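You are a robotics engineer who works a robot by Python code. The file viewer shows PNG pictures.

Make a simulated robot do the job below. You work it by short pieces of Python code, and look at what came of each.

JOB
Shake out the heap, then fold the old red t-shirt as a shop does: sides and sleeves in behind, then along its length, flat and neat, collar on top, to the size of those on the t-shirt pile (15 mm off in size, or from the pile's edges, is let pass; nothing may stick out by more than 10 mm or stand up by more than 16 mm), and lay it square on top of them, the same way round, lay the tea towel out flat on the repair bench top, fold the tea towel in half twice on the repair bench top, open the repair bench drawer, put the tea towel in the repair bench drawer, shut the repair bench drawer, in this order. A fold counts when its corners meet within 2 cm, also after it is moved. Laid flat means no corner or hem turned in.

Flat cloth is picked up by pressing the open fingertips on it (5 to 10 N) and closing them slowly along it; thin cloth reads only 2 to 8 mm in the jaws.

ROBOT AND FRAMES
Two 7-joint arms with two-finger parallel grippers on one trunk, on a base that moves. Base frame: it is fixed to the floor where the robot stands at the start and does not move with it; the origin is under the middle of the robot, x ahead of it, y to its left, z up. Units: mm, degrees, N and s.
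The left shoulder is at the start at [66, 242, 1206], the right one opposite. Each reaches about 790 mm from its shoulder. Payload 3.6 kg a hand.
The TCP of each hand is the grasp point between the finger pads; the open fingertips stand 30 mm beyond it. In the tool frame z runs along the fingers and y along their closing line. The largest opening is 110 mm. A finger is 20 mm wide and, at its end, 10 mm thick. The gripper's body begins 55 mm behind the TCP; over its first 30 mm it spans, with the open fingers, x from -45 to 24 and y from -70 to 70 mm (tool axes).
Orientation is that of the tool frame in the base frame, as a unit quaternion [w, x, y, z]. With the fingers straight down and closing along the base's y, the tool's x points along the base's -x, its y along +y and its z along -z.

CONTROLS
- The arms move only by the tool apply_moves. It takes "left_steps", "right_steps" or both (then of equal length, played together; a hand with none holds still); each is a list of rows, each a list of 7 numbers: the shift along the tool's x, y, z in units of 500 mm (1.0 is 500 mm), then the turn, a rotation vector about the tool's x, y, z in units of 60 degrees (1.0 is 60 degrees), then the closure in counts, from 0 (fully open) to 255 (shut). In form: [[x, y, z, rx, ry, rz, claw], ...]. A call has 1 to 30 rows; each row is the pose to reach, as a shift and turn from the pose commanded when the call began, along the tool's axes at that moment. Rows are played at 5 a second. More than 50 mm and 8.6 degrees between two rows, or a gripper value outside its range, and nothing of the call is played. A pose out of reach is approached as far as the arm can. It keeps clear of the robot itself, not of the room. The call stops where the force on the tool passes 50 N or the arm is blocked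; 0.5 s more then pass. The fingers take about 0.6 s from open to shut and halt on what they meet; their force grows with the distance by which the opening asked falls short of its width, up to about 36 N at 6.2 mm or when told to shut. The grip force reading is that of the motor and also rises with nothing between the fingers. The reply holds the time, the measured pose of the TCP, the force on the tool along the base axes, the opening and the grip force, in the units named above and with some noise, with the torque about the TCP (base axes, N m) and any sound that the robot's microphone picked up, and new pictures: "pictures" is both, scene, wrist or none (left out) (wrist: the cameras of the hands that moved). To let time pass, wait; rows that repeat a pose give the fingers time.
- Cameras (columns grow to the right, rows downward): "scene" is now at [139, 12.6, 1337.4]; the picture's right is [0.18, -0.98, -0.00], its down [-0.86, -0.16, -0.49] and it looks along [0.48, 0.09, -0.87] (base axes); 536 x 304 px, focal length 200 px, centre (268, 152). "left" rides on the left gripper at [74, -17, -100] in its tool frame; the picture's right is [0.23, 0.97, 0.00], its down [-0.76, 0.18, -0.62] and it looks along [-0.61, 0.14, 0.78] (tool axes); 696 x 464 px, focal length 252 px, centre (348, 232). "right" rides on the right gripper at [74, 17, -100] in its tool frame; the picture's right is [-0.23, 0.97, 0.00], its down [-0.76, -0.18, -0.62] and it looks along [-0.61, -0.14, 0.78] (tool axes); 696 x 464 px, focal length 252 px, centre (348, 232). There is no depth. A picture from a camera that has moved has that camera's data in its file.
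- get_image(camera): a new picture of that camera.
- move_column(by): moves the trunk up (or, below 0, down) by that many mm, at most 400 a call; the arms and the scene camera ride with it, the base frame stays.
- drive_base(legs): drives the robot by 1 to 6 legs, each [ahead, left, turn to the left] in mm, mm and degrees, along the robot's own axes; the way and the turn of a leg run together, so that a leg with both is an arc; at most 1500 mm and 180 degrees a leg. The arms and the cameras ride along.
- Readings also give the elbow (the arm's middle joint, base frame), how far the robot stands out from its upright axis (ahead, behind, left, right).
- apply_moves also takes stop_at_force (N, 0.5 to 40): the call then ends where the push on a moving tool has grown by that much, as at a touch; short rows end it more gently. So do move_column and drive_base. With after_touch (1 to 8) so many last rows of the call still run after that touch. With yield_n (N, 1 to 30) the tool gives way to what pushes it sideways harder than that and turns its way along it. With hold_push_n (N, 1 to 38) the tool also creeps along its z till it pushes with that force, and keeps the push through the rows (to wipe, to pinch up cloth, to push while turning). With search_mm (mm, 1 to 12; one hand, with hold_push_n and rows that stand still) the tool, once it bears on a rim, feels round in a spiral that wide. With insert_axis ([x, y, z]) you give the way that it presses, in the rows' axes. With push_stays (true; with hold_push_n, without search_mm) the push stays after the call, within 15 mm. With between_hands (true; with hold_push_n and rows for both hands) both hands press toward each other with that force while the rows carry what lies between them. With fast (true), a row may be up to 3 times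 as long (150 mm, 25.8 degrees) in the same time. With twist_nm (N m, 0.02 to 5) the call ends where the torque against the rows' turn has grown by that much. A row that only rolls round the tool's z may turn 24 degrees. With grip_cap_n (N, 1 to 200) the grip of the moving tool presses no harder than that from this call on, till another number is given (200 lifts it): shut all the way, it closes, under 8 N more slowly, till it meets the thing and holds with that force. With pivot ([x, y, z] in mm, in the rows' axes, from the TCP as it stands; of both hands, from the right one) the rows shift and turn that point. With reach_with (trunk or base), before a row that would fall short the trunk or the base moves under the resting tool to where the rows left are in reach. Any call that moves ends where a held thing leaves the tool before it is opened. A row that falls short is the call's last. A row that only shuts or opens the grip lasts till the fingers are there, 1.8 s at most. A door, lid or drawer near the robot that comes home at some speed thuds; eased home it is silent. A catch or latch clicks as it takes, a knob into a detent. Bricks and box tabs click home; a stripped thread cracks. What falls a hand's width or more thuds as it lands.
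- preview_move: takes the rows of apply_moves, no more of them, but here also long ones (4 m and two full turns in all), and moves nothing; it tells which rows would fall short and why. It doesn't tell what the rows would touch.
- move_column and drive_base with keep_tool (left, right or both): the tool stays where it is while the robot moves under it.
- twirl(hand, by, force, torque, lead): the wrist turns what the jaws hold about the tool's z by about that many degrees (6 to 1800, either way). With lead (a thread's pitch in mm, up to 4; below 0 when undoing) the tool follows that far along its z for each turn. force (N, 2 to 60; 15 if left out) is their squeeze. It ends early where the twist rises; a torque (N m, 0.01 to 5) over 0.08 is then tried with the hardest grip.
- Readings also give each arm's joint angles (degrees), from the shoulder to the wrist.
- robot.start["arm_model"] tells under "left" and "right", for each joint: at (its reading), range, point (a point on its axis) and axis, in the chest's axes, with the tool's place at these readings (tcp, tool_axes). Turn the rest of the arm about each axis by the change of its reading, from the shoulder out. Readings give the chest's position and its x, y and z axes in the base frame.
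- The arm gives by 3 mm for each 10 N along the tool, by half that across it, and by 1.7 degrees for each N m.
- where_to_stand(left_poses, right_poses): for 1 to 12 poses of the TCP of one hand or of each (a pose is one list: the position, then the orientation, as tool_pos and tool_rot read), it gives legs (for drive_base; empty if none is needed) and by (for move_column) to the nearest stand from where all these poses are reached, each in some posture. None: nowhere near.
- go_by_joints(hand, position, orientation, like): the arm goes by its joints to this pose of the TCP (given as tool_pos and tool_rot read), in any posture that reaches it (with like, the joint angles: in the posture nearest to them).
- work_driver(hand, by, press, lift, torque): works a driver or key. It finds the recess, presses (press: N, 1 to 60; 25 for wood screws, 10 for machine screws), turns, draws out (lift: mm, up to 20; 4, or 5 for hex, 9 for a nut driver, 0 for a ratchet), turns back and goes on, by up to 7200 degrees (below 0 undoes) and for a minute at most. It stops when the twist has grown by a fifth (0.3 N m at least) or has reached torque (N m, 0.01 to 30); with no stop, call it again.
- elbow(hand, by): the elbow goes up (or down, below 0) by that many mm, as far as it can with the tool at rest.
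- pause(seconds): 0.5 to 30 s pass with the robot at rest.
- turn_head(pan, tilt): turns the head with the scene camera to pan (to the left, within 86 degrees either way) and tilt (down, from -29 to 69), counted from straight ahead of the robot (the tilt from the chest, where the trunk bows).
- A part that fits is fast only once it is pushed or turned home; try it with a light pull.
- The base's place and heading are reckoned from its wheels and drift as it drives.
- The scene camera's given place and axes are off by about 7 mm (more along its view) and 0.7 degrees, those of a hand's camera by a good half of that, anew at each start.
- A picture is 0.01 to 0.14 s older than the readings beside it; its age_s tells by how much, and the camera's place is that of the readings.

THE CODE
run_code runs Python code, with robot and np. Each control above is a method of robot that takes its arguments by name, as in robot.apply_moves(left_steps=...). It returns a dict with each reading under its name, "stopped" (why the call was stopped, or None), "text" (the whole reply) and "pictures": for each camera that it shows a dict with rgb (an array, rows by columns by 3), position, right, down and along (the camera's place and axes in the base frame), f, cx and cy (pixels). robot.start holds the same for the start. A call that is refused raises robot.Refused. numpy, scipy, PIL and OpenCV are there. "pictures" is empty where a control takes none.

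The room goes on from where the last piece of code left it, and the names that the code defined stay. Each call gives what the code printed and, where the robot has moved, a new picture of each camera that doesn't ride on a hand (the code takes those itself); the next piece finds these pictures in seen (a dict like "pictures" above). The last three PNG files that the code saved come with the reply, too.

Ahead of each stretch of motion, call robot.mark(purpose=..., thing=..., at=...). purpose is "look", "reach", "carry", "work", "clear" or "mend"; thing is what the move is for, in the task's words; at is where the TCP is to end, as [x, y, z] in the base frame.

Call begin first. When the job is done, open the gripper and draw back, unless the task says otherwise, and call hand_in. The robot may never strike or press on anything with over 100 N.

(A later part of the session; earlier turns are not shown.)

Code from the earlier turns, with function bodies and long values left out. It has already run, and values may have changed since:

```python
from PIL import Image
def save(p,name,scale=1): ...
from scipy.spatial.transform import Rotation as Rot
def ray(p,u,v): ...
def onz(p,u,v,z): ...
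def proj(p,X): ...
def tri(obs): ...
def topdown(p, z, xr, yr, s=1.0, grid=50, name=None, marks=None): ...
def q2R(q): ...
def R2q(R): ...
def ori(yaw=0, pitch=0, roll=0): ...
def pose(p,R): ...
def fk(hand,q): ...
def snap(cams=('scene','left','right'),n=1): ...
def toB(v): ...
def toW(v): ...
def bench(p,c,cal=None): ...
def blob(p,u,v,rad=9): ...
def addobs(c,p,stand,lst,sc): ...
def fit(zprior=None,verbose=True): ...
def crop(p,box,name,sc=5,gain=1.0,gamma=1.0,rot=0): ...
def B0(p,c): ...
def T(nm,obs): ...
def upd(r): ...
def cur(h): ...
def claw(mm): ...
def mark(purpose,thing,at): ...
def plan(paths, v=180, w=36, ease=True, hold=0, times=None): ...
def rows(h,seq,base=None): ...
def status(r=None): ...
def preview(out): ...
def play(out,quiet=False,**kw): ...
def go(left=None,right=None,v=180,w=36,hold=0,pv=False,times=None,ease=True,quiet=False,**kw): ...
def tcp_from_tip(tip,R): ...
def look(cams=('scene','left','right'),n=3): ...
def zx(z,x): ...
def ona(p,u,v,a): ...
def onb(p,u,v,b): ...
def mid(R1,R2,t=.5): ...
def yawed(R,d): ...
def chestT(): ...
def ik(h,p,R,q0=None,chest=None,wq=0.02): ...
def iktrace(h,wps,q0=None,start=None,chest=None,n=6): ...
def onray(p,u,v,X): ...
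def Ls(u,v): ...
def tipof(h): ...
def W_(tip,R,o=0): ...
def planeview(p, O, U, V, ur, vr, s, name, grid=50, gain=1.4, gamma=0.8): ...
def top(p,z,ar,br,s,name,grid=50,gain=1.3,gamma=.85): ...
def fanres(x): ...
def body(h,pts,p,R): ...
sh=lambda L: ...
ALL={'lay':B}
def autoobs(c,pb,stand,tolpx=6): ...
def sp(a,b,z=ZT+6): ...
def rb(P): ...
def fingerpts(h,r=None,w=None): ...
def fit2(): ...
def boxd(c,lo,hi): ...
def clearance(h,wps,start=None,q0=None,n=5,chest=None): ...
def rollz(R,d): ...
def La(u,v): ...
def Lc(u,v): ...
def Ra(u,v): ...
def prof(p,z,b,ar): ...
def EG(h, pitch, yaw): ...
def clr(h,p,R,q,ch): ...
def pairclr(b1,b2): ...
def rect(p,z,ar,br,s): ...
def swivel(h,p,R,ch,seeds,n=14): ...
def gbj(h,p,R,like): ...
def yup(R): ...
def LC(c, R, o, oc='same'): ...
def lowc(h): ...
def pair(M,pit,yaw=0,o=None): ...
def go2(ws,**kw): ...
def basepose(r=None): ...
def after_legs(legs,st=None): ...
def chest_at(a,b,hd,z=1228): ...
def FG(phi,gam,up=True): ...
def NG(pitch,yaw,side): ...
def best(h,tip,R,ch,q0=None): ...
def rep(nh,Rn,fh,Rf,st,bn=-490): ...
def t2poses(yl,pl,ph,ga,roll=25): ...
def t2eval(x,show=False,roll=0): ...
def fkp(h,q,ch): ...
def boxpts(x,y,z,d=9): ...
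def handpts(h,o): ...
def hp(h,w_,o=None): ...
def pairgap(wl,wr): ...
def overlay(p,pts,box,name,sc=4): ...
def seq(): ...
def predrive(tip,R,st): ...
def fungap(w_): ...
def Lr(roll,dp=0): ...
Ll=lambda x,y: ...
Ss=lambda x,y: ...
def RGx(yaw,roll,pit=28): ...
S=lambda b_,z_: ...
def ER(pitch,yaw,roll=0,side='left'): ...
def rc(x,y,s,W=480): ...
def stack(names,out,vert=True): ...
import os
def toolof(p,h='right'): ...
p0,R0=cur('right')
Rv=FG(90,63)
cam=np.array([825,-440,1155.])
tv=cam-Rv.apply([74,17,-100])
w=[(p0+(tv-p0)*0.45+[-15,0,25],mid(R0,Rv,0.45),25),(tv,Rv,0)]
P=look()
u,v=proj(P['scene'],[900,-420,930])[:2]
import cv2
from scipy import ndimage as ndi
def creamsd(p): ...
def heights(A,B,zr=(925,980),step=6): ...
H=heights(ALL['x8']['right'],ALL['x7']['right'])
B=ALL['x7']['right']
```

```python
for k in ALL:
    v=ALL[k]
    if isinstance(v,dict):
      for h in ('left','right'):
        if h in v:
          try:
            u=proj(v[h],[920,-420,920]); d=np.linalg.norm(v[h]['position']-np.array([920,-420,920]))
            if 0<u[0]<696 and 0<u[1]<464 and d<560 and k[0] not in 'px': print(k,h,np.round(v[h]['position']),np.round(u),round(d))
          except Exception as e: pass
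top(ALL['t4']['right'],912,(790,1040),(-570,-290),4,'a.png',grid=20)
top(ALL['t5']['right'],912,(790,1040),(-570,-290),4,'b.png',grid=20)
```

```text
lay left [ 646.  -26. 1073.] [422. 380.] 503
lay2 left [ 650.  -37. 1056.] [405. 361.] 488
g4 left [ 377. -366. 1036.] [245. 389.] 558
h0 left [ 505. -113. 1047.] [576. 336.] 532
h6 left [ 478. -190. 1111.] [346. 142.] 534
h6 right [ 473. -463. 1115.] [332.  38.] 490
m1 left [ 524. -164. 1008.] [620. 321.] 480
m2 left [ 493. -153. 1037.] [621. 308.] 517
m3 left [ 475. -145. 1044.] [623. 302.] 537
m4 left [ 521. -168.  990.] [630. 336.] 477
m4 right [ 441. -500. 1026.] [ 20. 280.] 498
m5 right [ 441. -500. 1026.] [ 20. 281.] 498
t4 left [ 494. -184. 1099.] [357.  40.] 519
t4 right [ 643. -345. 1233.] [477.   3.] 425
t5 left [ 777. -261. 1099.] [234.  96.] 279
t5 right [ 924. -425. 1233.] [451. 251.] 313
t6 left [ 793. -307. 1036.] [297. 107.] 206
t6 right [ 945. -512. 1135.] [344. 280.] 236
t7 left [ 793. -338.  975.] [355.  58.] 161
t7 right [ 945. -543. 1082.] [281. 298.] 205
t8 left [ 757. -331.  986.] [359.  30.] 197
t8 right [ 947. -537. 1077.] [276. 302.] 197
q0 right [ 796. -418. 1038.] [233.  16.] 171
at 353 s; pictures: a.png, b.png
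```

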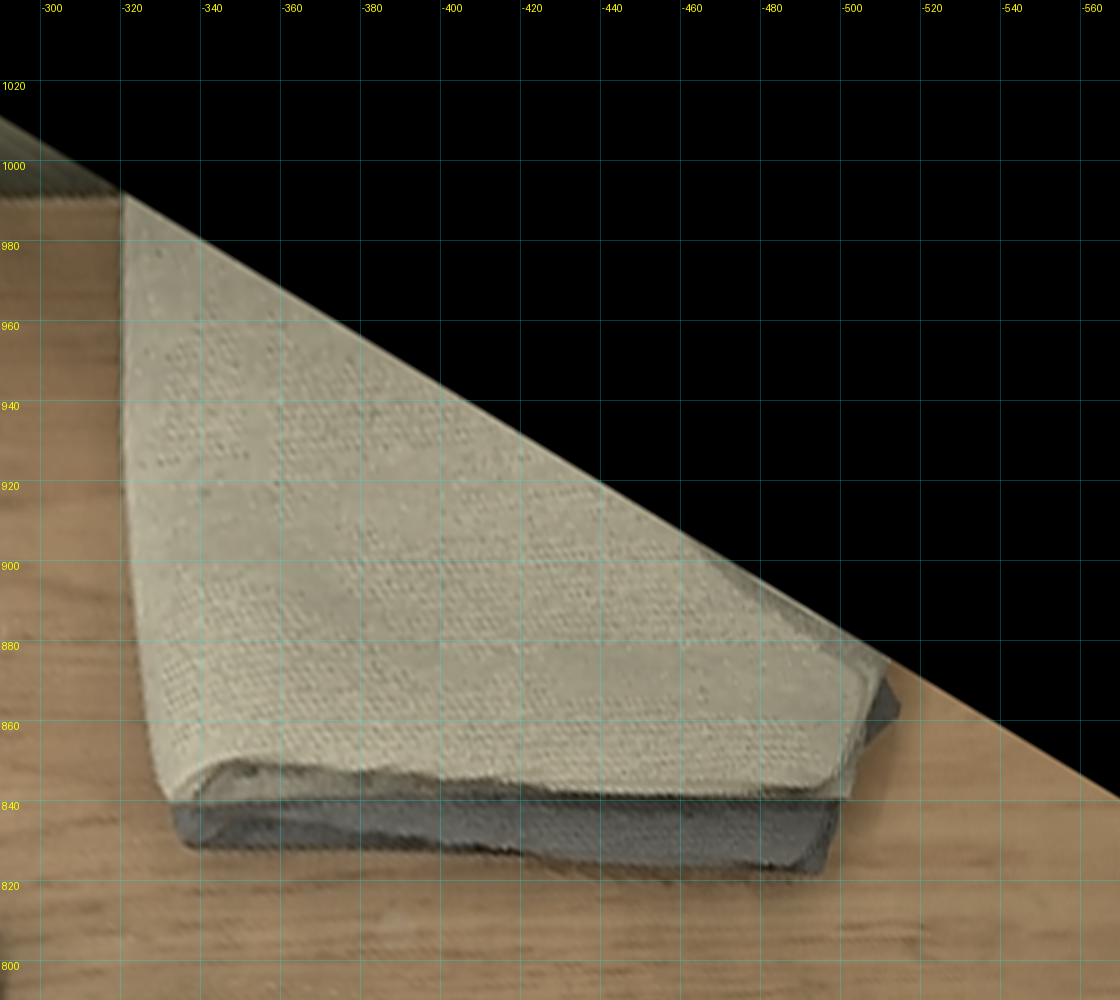

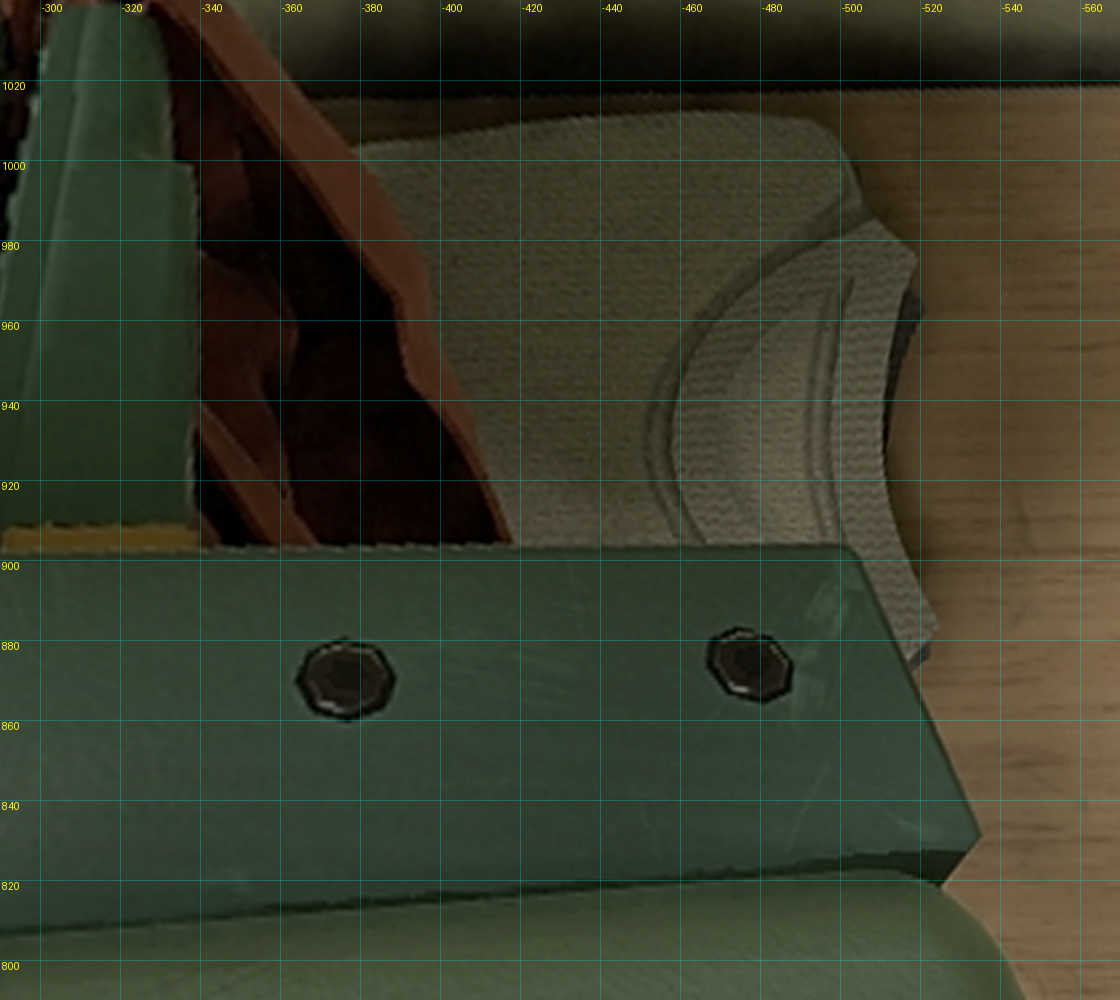

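```python
ims=[]
for k in ('p0','p3','p8','x0','x8'):
    p=ALL[k]['scene']
    planeview(p,[843,0,0],[0,-1,0],[0,0,1],(300,560),(875,960),4,'/tmp/_s.png',20); ims.append(Image.open('/tmp/_s.png').copy())
W=ims[0].width; im=Image.new('RGB',(W,sum(i.height for i in ims))); y=0
for i in ims: im.paste(i,(0,y)); y+=i.height
os.remove('/tmp/_s.png'); im.save('a.png')
```

```text
at 353 s; pictures: a.png
```

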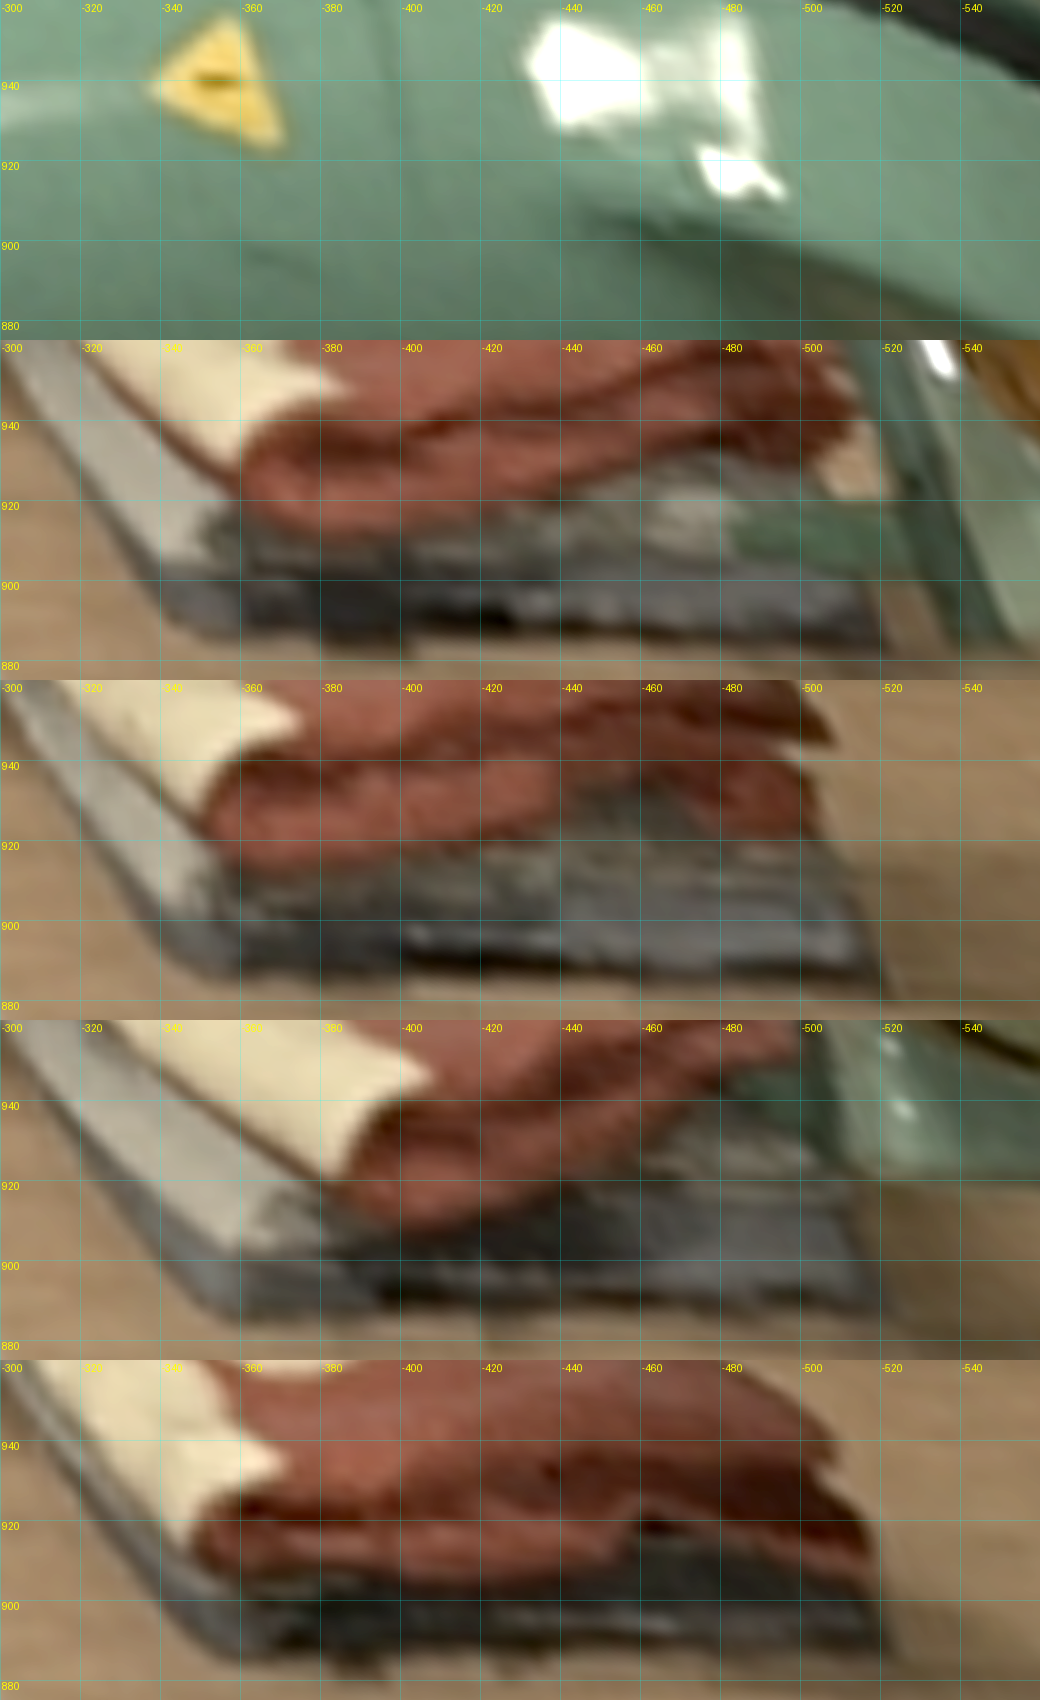

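```python
print(basepose())
bp=basepose()
for adv in (70,90,110):
    a_=bp[0]+adv*np.cos(np.radians(bp[2])); b_=bp[1]+adv*np.sin(np.radians(bp[2]))
    ch=chest_at(a_,b_,bp[2],1091)
    d=np.array([a_-bp[0],b_-bp[1],0]); p0,R0=cur('right')
    print('adv',adv)
    Rs=Rot.from_euler('z',-8,degrees=True)*FG(90,44)
    clearance('right',[(p0+d,R0),W_([960,-405,985],Rs,90),W_([962,-405,945],Rs,90),W_([982,-405,945],Rs,90)],start=(p0+d,R0),chest=ch,n=3)
```

```text
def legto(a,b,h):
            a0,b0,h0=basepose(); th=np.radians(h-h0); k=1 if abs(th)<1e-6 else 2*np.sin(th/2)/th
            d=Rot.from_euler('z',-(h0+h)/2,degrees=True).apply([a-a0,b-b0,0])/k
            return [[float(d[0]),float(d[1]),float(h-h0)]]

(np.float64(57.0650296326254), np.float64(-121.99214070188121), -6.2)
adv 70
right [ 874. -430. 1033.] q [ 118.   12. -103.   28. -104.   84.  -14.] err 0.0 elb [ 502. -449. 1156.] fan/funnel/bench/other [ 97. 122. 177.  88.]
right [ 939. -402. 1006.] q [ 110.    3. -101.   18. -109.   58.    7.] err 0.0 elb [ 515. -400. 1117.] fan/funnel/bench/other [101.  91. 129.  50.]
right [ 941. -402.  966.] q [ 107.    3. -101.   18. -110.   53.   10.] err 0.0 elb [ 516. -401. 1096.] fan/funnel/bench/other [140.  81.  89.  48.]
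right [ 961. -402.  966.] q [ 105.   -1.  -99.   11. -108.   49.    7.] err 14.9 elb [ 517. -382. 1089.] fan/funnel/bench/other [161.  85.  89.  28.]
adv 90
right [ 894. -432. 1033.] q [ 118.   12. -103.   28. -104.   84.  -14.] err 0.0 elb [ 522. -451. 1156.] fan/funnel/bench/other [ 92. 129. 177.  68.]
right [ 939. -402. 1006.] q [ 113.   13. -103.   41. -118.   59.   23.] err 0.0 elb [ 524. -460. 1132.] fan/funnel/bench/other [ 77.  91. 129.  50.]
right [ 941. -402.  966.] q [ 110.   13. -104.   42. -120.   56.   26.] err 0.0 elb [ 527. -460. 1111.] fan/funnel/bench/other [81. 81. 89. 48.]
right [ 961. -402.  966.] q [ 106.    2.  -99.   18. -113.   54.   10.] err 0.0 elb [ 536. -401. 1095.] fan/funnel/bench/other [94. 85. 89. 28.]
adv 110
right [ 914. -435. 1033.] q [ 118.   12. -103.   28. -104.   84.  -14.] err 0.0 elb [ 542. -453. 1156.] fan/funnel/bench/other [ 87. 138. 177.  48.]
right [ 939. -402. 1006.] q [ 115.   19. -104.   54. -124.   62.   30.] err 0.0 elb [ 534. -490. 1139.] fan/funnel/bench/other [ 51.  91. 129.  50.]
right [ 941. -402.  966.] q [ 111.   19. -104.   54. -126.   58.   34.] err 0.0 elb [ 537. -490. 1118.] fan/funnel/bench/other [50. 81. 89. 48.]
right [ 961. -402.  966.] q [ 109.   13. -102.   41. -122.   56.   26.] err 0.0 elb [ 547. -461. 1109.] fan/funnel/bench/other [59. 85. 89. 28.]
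at 353 s; pictures: none, as the robot has not moved
```

```python
mark('mend','old red t-shirt',[904,-434,1033])
r=robot.drive_base(legs=[[100,0,0]]); upd(r); status(); print(basepose())
P=look(); ALL['x9']=P
top(P['right'],940,(790,1040),(-570,-290),4,'a.png',grid=20)
u,v=proj(P['scene'],[900,-420,930])[:2]
crop(P['scene'],(int(u)-60,int(v)-40,int(u)+60,int(v)+45),'c.png',10,1.3,0.85)
```

```text
left [ 668.8  -59.9 1080.4] z [ 0.35 -0.3  -0.89] x [ 0.11  0.95 -0.28] F [-0.1  1.   0. ] w 33.5 g 0.1 elb [ 553.  255. 1126.] q [ 110.   41.  -65.  116.  127. -114.   25.]
right [ 904.  -433.2 1032.5] z [ 0.46 -0.   -0.89] x [0.89 0.   0.46] F [0.9 0.1 0.1] w 0.0 g 27.9 elb [ 531. -461. 1158.] q [ 119.   13. -103.   31. -104.   84.  -12.]
stopped: None clock 354.8 chest [ 243. -142. 1090.] []
(np.float64(152.543669466868), np.float64(-136.0750855431769), -6.0)
at 355 s; pictures: scene, a.png, c.png
```

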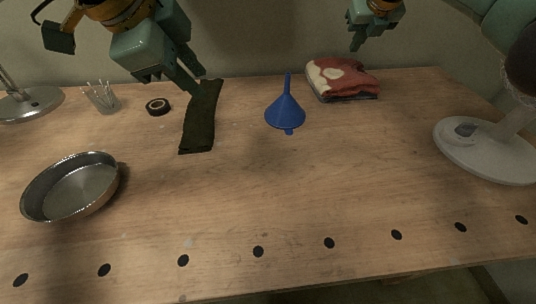

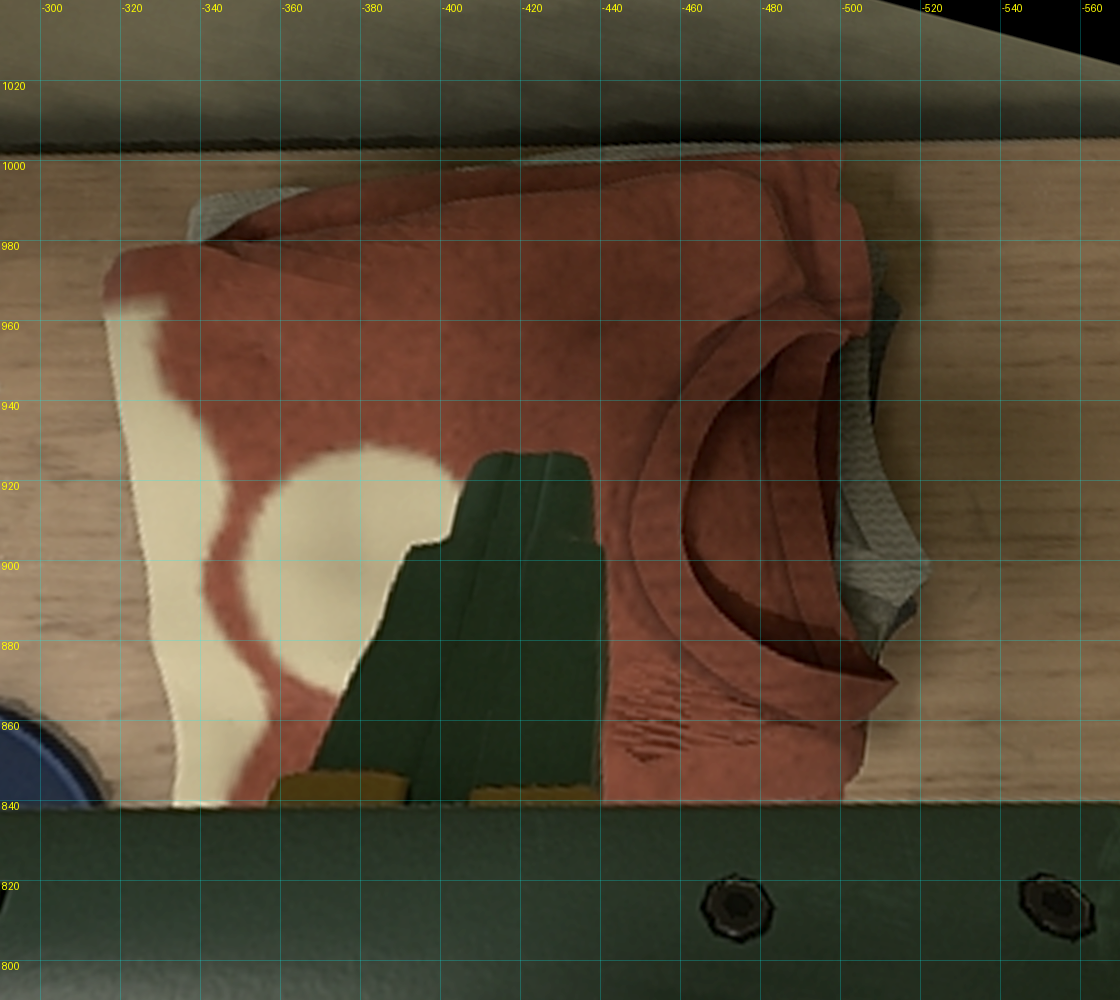

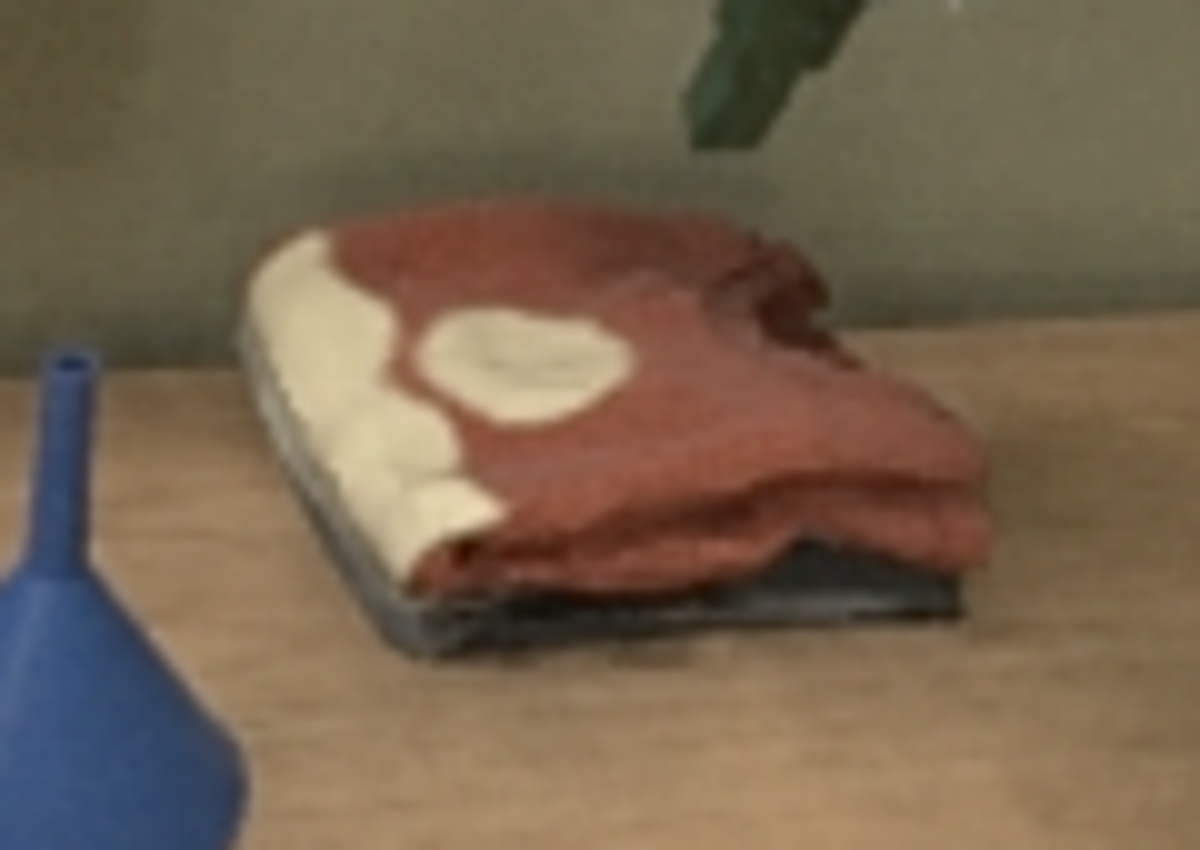

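```python
def YF(yaw,gam,phi=90): return Rot.from_euler('z',yaw,degrees=True)*FG(phi,gam)
Rs=YF(7,46); o=66
t0=np.array([962,-382,948.])
w=[W_(t0+[-14,-12,42],mid(cur('right')[1],Rs,0.8),o-10),W_(t0+[0,0,22],Rs,o)]
w2=[W_(t0,Rs,o)]
w3=[W_(t0+[16,-3,0],YF(4,44),o)]
clearance('right',w+w2+w3,n=3)
go(right=w+w2+w3,v=60,pv=True)
```

```text
right [ 929. -396. 1013.] q [ 115.   19.  -99.   47. -109.   63.    3.] err 0.0 elb [ 528. -488. 1137.] fan/funnel/bench/other [ 53. 101. 142.  60.]
right [ 941. -385.  992.] q [ 111.   17.  -98.   46. -110.   57.    5.] err 0.0 elb [ 533. -481. 1120.] fan/funnel/bench/other [ 55.  88. 117.  47.]
right [ 941. -385.  970.] q [ 109.   18.  -98.   46. -111.   54.    7.] err 0.0 elb [ 533. -483. 1109.] fan/funnel/bench/other [58. 82. 95. 47.]
right [ 956. -387.  969.] q [ 108.   14.  -98.   40. -112.   52.    8.] err 0.0 elb [ 539. -464. 1104.] fan/funnel/bench/other [63. 83. 92. 32.]
rows 10
PREVIEW every row is in reach
at 355 s; pictures: scene
```

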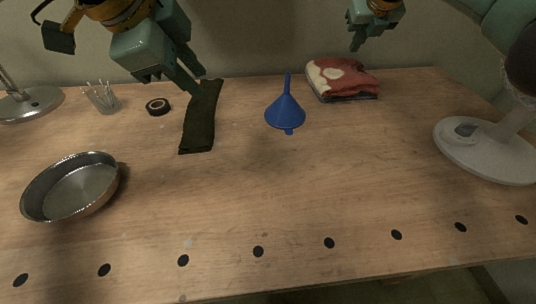

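```python
t0=np.array([966,-382,945.])
w=[W_(t0+[-16,-12,44],mid(cur('right')[1],Rs,0.8),o-10),W_(t0+[0,0,24],Rs,o)]
mark('mend','old red t-shirt',tcp_from_tip(t0,Rs))
go(right=w,v=80,quiet=True)
r=go(right=[W_(t0,Rs,o)],v=25,stop_at_force=2.5,hold=2)
print(tipof('right'))
P=look(); ALL['y0']=P
top(P['right'],945,(790,1040),(-570,-290),4,'a.png',grid=20)
u,v=proj(P['scene'],[900,-420,930])[:2]
crop(P['scene'],(int(u)-60,int(v)-40,int(u)+60,int(v)+45),'c.png',10,1.3,0.85)
```

```text
left [ 667.9  -59.6 1080.6] z [ 0.35 -0.3  -0.89] x [ 0.11  0.95 -0.28] F [-0.1  0.8  0.1] w 33.5 g 0.1 elb [ 553.  255. 1126.] q [ 110.   41.  -65.  116.  127. -114.   25.]
right [ 945.8 -384.6  967.9] z [ 0.69  0.09 -0.72] x [0.71 0.09 0.7 ] F [1.2 0.6 1.2] w 65.9 g 0.0 elb [ 534. -478. 1107.] q [ 109.   16.  -98.   44. -109.   54.    4.]
stopped: None clock 357.9 chest [ 242. -142. 1091.] []
[ 966.52121885 -381.85022979  946.39995802]
at 358 s; pictures: scene, a.png, c.png
```

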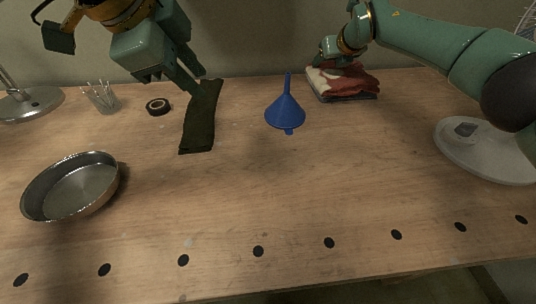

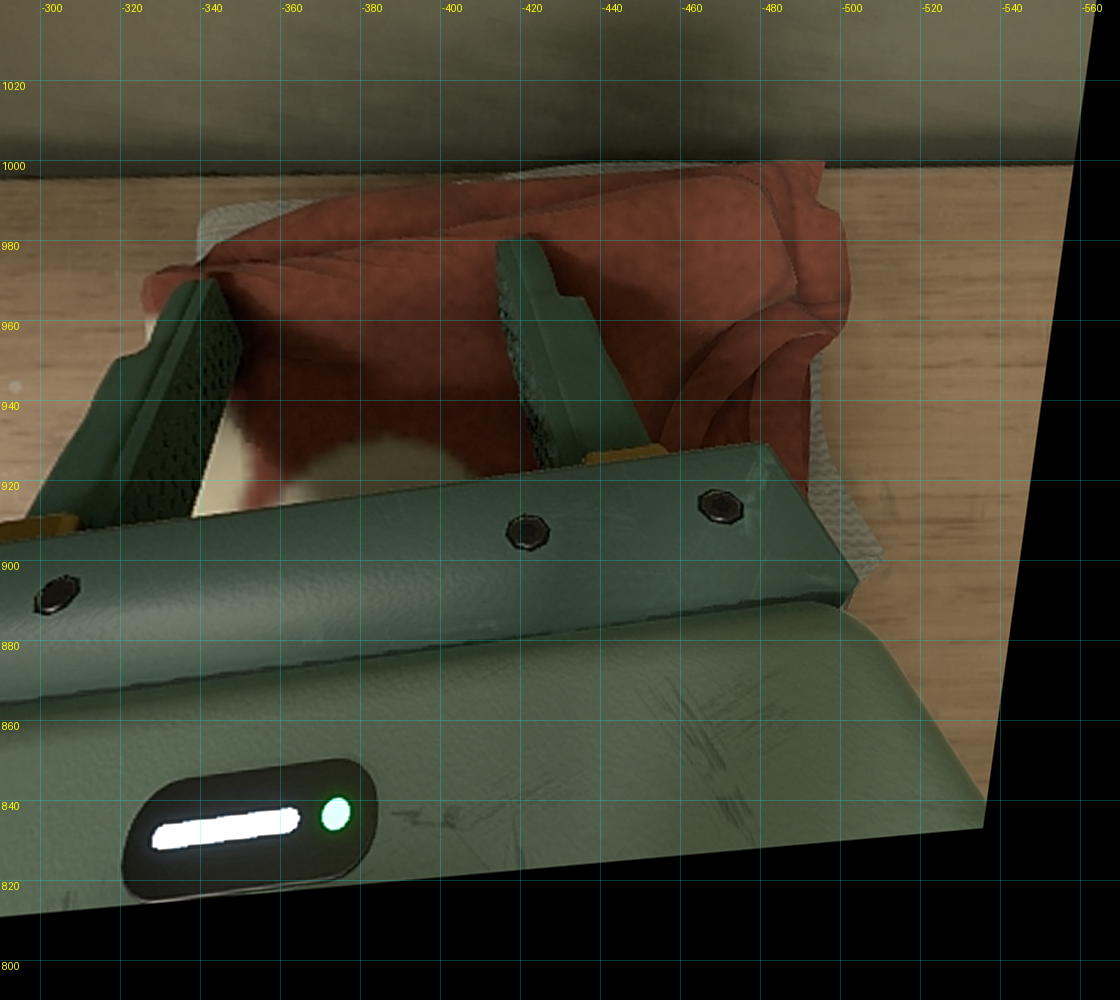

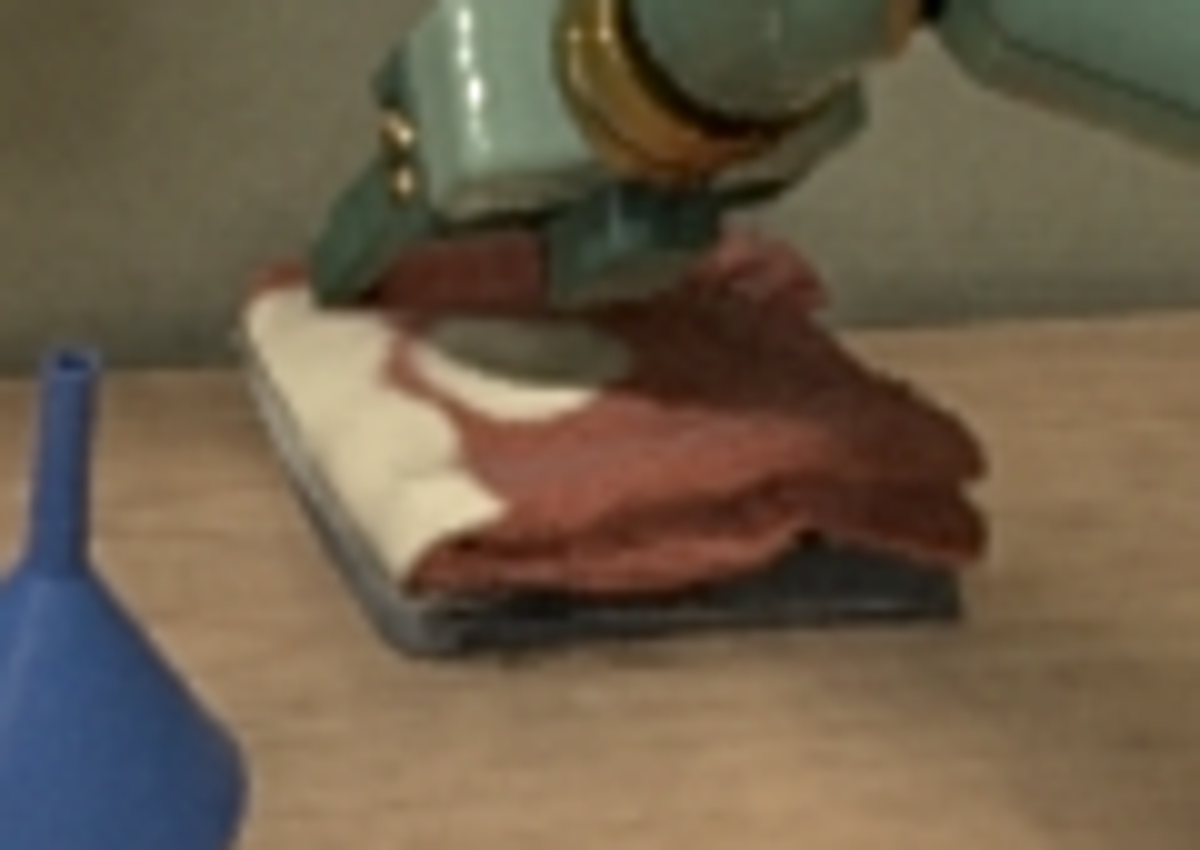

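```python
t1=t0+[16,-2,-3]
mark('mend','old red t-shirt',tcp_from_tip(t1,Rs))
r=go(right=[W_(t0+[2,0,-3],Rs,o),W_(t1,YF(5,45),o)],v=20,stop_at_force=6,hold=2)
print(tipof('right'))
P=look(); ALL['y1']=P
top(P['right'],945,(790,1040),(-570,-290),4,'a.png',grid=20)
u,v=proj(P['scene'],[900,-420,930])[:2]
crop(P['scene'],(int(u)-60,int(v)-40,int(u)+60,int(v)+45),'c.png',10,1.3,0.85)
```

```text
left [ 667.8  -59.8 1080.7] z [ 0.35 -0.3  -0.89] x [ 0.11  0.95 -0.28] F [-0.4  0.9  0.3] w 33.5 g 0.1 elb [ 553.  255. 1126.] q [ 110.   41.  -65.  116.  127. -114.   25.]
right [ 960.1 -385.2  962.7] z [ 0.71  0.06 -0.71] x [0.7  0.06 0.71] F [0.9 0.5 1.1] w 65.9 g 0.0 elb [ 542. -451. 1100.] q [ 107.   12.  -97.   35. -109.   53.    3.]
stopped: None clock 359.6 chest [ 242. -143. 1091.] []
[ 981.29787677 -383.47423742  941.51019725]
at 360 s; pictures: scene, a.png, c.png
```

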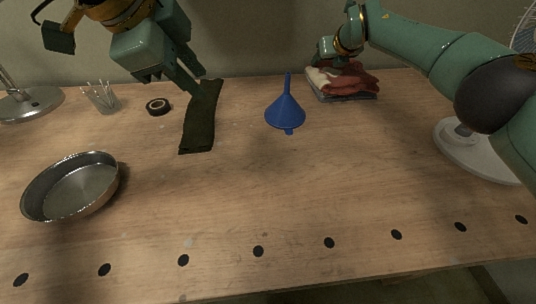

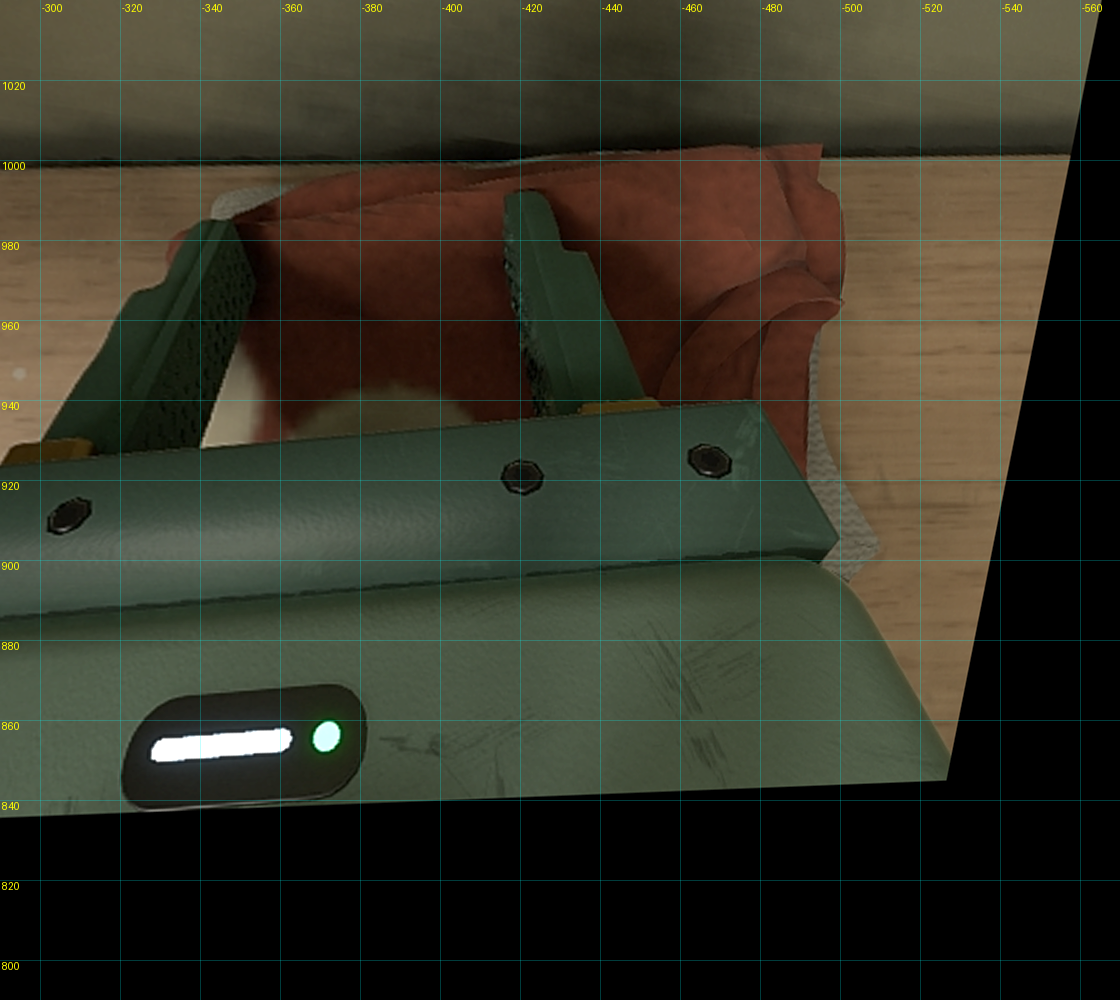

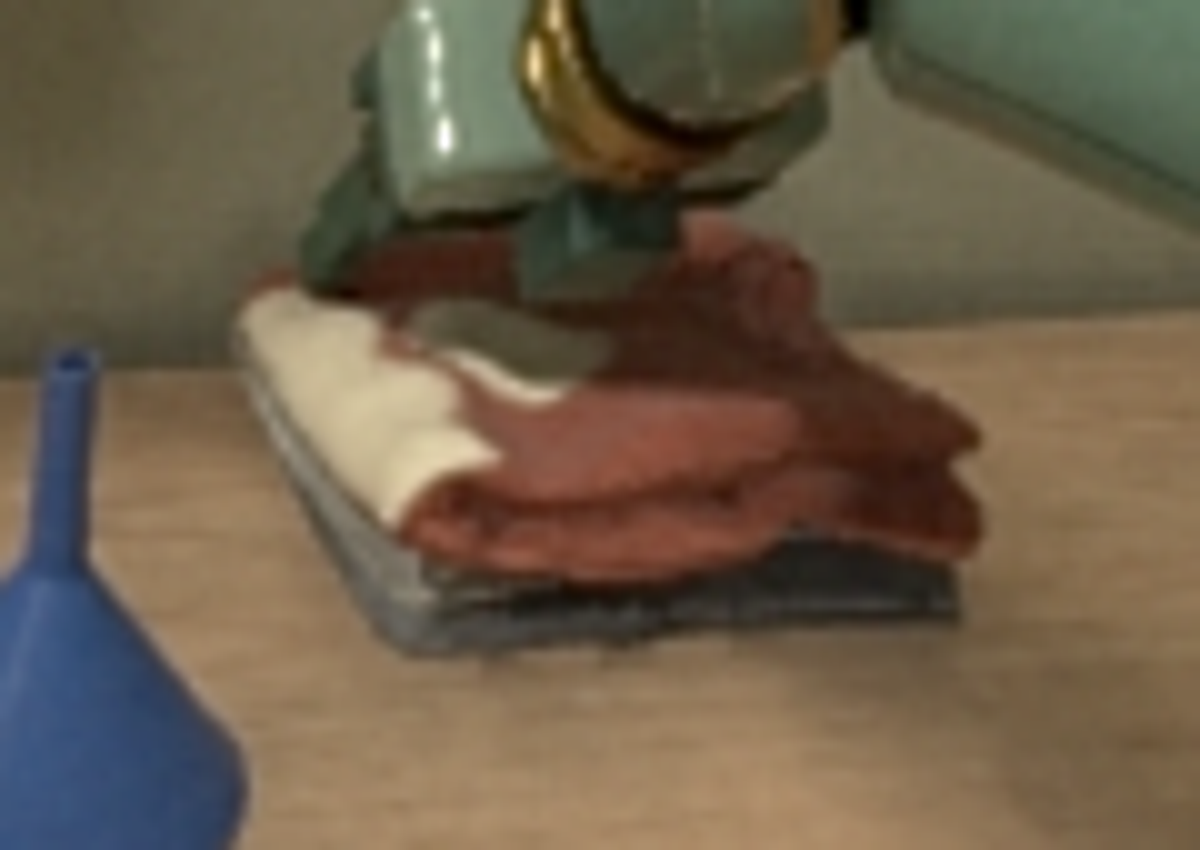

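```python
Rn=YF(5,45)
mark('work','old red t-shirt',tcp_from_tip(t1+[0,0,-14],Rn))
r=go(right=[W_(t1+[0,0,-16],Rn,o)],v=25,stop_at_force=4,hold=1)
print(tipof('right'))
tp=tipof('right')
w=[W_(tp+[1,0,36],Rn,o),W_([945,-410,1000],FG(90,54),30),([904,-433,1032.5],FG(90,63),0)]
clearance('right',w,n=3)
go(right=w,v=80,pv=True)
```

```text
left [ 667.8  -59.5 1080.7] z [ 0.35 -0.3  -0.89] x [ 0.11  0.95 -0.28] F [-0.3  0.7  0.3] w 33.5 g 0.1 elb [ 553.  255. 1126.] q [ 110.   41.  -65.  116.  127. -114.   25.]
right [ 961.5 -386.3  948.1] z [ 0.71  0.06 -0.71] x [0.7  0.06 0.71] F [0.7 1.  3. ] w 65.8 g 0.1 elb [ 542. -450. 1091.] q [ 106.   11.  -97.   34. -109.   51.    3.]
stopped: None clock 360.8 chest [ 242. -142. 1091.] []
[ 982.70723825 -384.62014277  926.94520516]
right [ 963. -386.  984.] q [ 109.   10.  -96.   30. -107.   55.   -2.] err 0.0 elb [ 543. -441. 1108.] fan/funnel/bench/other [95. 90. 84. 26.]
right [ 927. -410. 1024.] q [ 116.   14. -100.   36. -107.   71.   -1.] err 0.0 elb [ 533. -463. 1146.] fan/funnel/bench/other [ 78. 101. 126.  38.]
right [ 904. -433. 1032.] q [ 118.   12. -102.   29. -104.   84.  -14.] err 0.0 elb [ 533. -454. 1156.] fan/funnel/bench/other [ 80. 120. 165.  56.]
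rows 9
PREVIEW every row is in reach
at 361 s; pictures: scene
```

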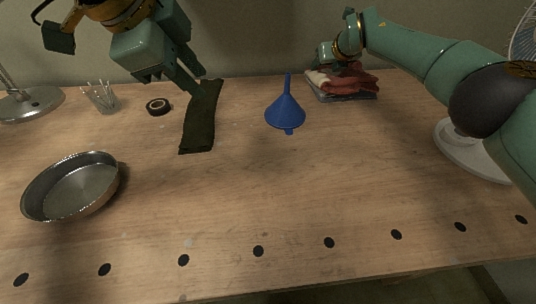

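```python
mark('clear','old red t-shirt',w[-1][0])
go(right=w,v=80,hold=1)
P=look(); ALL['y2']=P
top(P['right'],940,(790,1040),(-570,-290),4,'a.png',grid=20)
u,v=proj(P['scene'],[900,-420,930])[:2]
crop(P['scene'],(int(u)-60,int(v)-40,int(u)+60,int(v)+45),'c.png',10,1.3,0.85)
```

```text
left [ 668.   -59.7 1080.6] z [ 0.35 -0.3  -0.89] x [ 0.11  0.95 -0.28] F [-0.3  0.6  0.2] w 33.5 g 0.2 elb [ 553.  255. 1126.] q [ 110.   41.  -65.  116.  127. -114.   25.]
right [ 903.7 -433.7 1031.5] z [ 0.45  0.01 -0.89] x [0.89 0.   0.45] F [1.1 0.4 0. ] w 0.0 g 27.7 elb [ 532. -459. 1156.] q [ 118.   13. -102.   30. -104.   84.  -14.]
stopped: None clock 363.0 chest [ 242. -143. 1091.] []
at 363 s; pictures: scene, a.png, c.png
```

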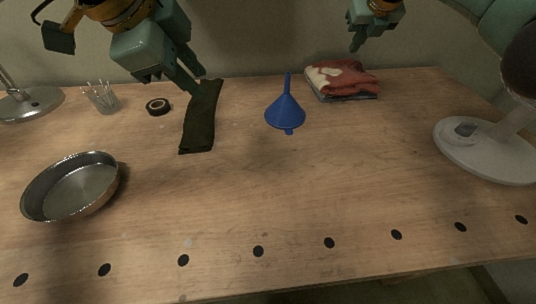

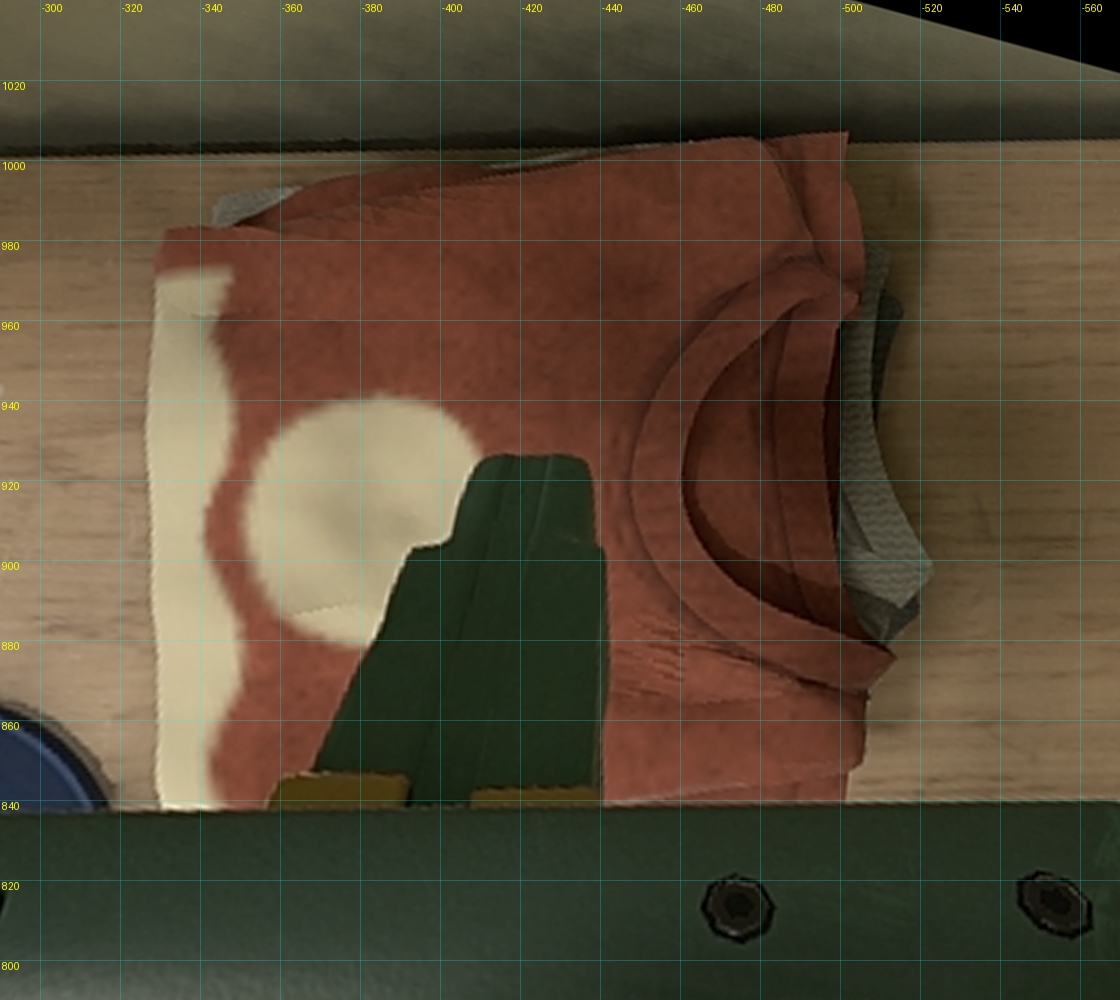

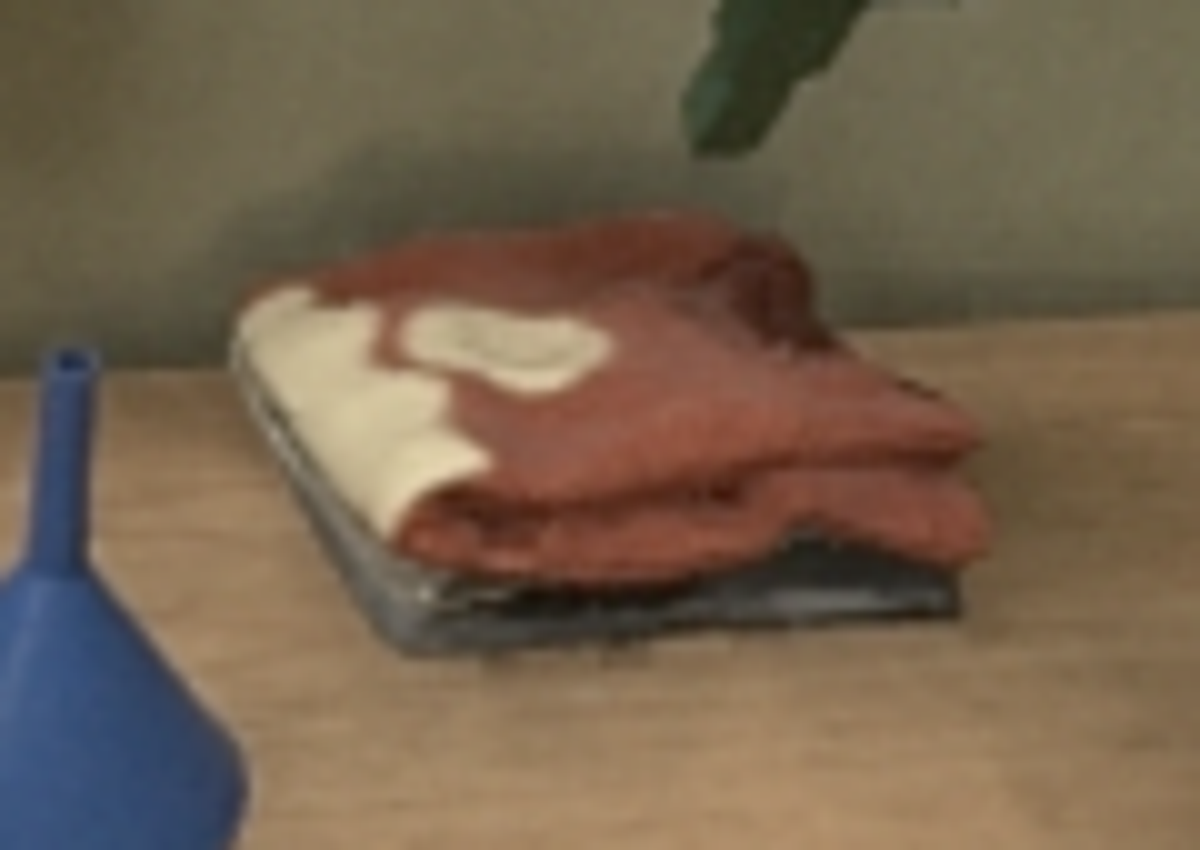

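```python
S=ALL['y2']['scene']; u,v=proj(S,[900,-420,930])[:2]; u0,v0=int(u)-60,int(v)-40
def sc(x,y): return (u0+x/10-0.5,v0+y/10-0.5)
for x,y,a in [(270,290,978),(330,275,980),(430,238,988),(520,228,992),(660,212,995),(740,235,990),(790,250,965)]:
    print((x,y),ona(S,*sc(x,y),a).round())
print('before')
S0=ALL['x9']['scene']
for x,y,a in [(330,228,970),(430,205,980),(520,203,985),(660,215,990)]:
    print((x,y),ona(S0,*sc(x,y),a).round())
# print points from the top view and the head
T_=ALL['y2']['right']
for nm,ab,xy in [('disc far',(941,-385),(450,305)),('disc near',(878,-382),(535,392)),('collar low',(920,-447),(700,290)),('near tip',(876,-514),(925,395)),('near shoulder',(850,-505),(983,440))]:
    q=proj(T_,[ab[0],ab[1],940]); print(nm,tri([(T_,q[0],q[1]),(S,*sc(*xy))]))
T0=ALL['x9']['right']
for nm,ab,xy in [('disc far',(929,-383),(480,308)),('disc near',(865,-378),(530,423))]:
    q=proj(T0,[ab[0],ab[1],940]); print('before',nm,tri([(T0,q[0],q[1]),(S0,*sc(*xy))]))
```

```text
(270, 290) [ 978. -335.  933.]
(330, 275) [ 980. -355.  936.]
(430, 238) [ 988. -389.  943.]
(520, 228) [ 992. -420.  943.]
(660, 212) [ 995. -467.  944.]
(740, 235) [ 990. -494.  938.]
(790, 250) [ 965. -498.  944.]
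before
(330, 228) [ 970. -349.  956.]
(430, 205) [ 980. -383.  957.]
(520, 203) [ 985. -414.  954.]
(660, 215) [ 990. -464.  946.]
disc far (array([ 941.91922156, -383.77915075,  942.22297282]), [2.1, 2.1])
disc near (array([ 879.46840541, -385.9405154 ,  948.90431075]), [1.0, 1.0])
collar low (array([ 920.10733673, -447.90533591,  955.60122288]), [0.5, 0.5])
near tip (array([ 878.54373003, -509.32548936,  942.30836179]), [4.3, 4.3])
near shoulder (array([ 850.24177609, -505.81500919,  943.39424021]), [1.7, 1.7])
before disc far (array([ 928.87646929, -385.67707574,  948.62660077]), [0.1, 0.1])
before disc near (array([ 866.58424741, -380.96608588,  946.79554338]), [0.7, 0.7])
at 363 s; pictures: none, as the robot has not moved
```

```python
Rm=YF(3,58); o=80
tm=np.array([918,-395,932.])
w=[W_(tm+[0,-8,48],Rm,o-10),W_(tm+[0,0,30],Rm,o)]
w2=[W_(tm,Rm,o)]
w3=[W_(tm+[0,0,40],Rm,o),([904,-433,1032.5],FG(90,63),0)]
clearance('right',w+w2+w3,n=3)
go(right=w+w2+w3,v=80,pv=True)
```

```text
right [ 902. -404. 1005.] q [ 117.   19. -101.   48. -109.   74.    1.] err 0.0 elb [ 525. -490. 1146.] fan/funnel/bench/other [ 51.  96. 145.  62.]
right [ 902. -396.  987.] q [ 115.   19. -101.   49. -110.   72.    4.] err 0.0 elb [ 526. -490. 1138.] fan/funnel/bench/other [ 51.  85. 127.  70.]
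right [ 902. -396.  957.] q [ 112.   20. -101.   51. -111.   69.    6.] err 0.0 elb [ 527. -494. 1123.] fan/funnel/bench/other [48. 80. 97. 70.]
right [ 902. -396.  997.] q [ 116.   19. -101.   49. -109.   73.    3.] err 0.0 elb [ 526. -488. 1142.] fan/funnel/bench/other [ 49.  84. 110.  70.]
right [ 904. -433. 1032.] q [ 118.   12. -102.   29. -105.   84.  -14.] err 0.0 elb [ 533. -456. 1156.] fan/funnel/bench/other [ 60. 101. 150.  57.]
rows 12
PREVIEW every row is in reach
at 363 s; pictures: scene
```

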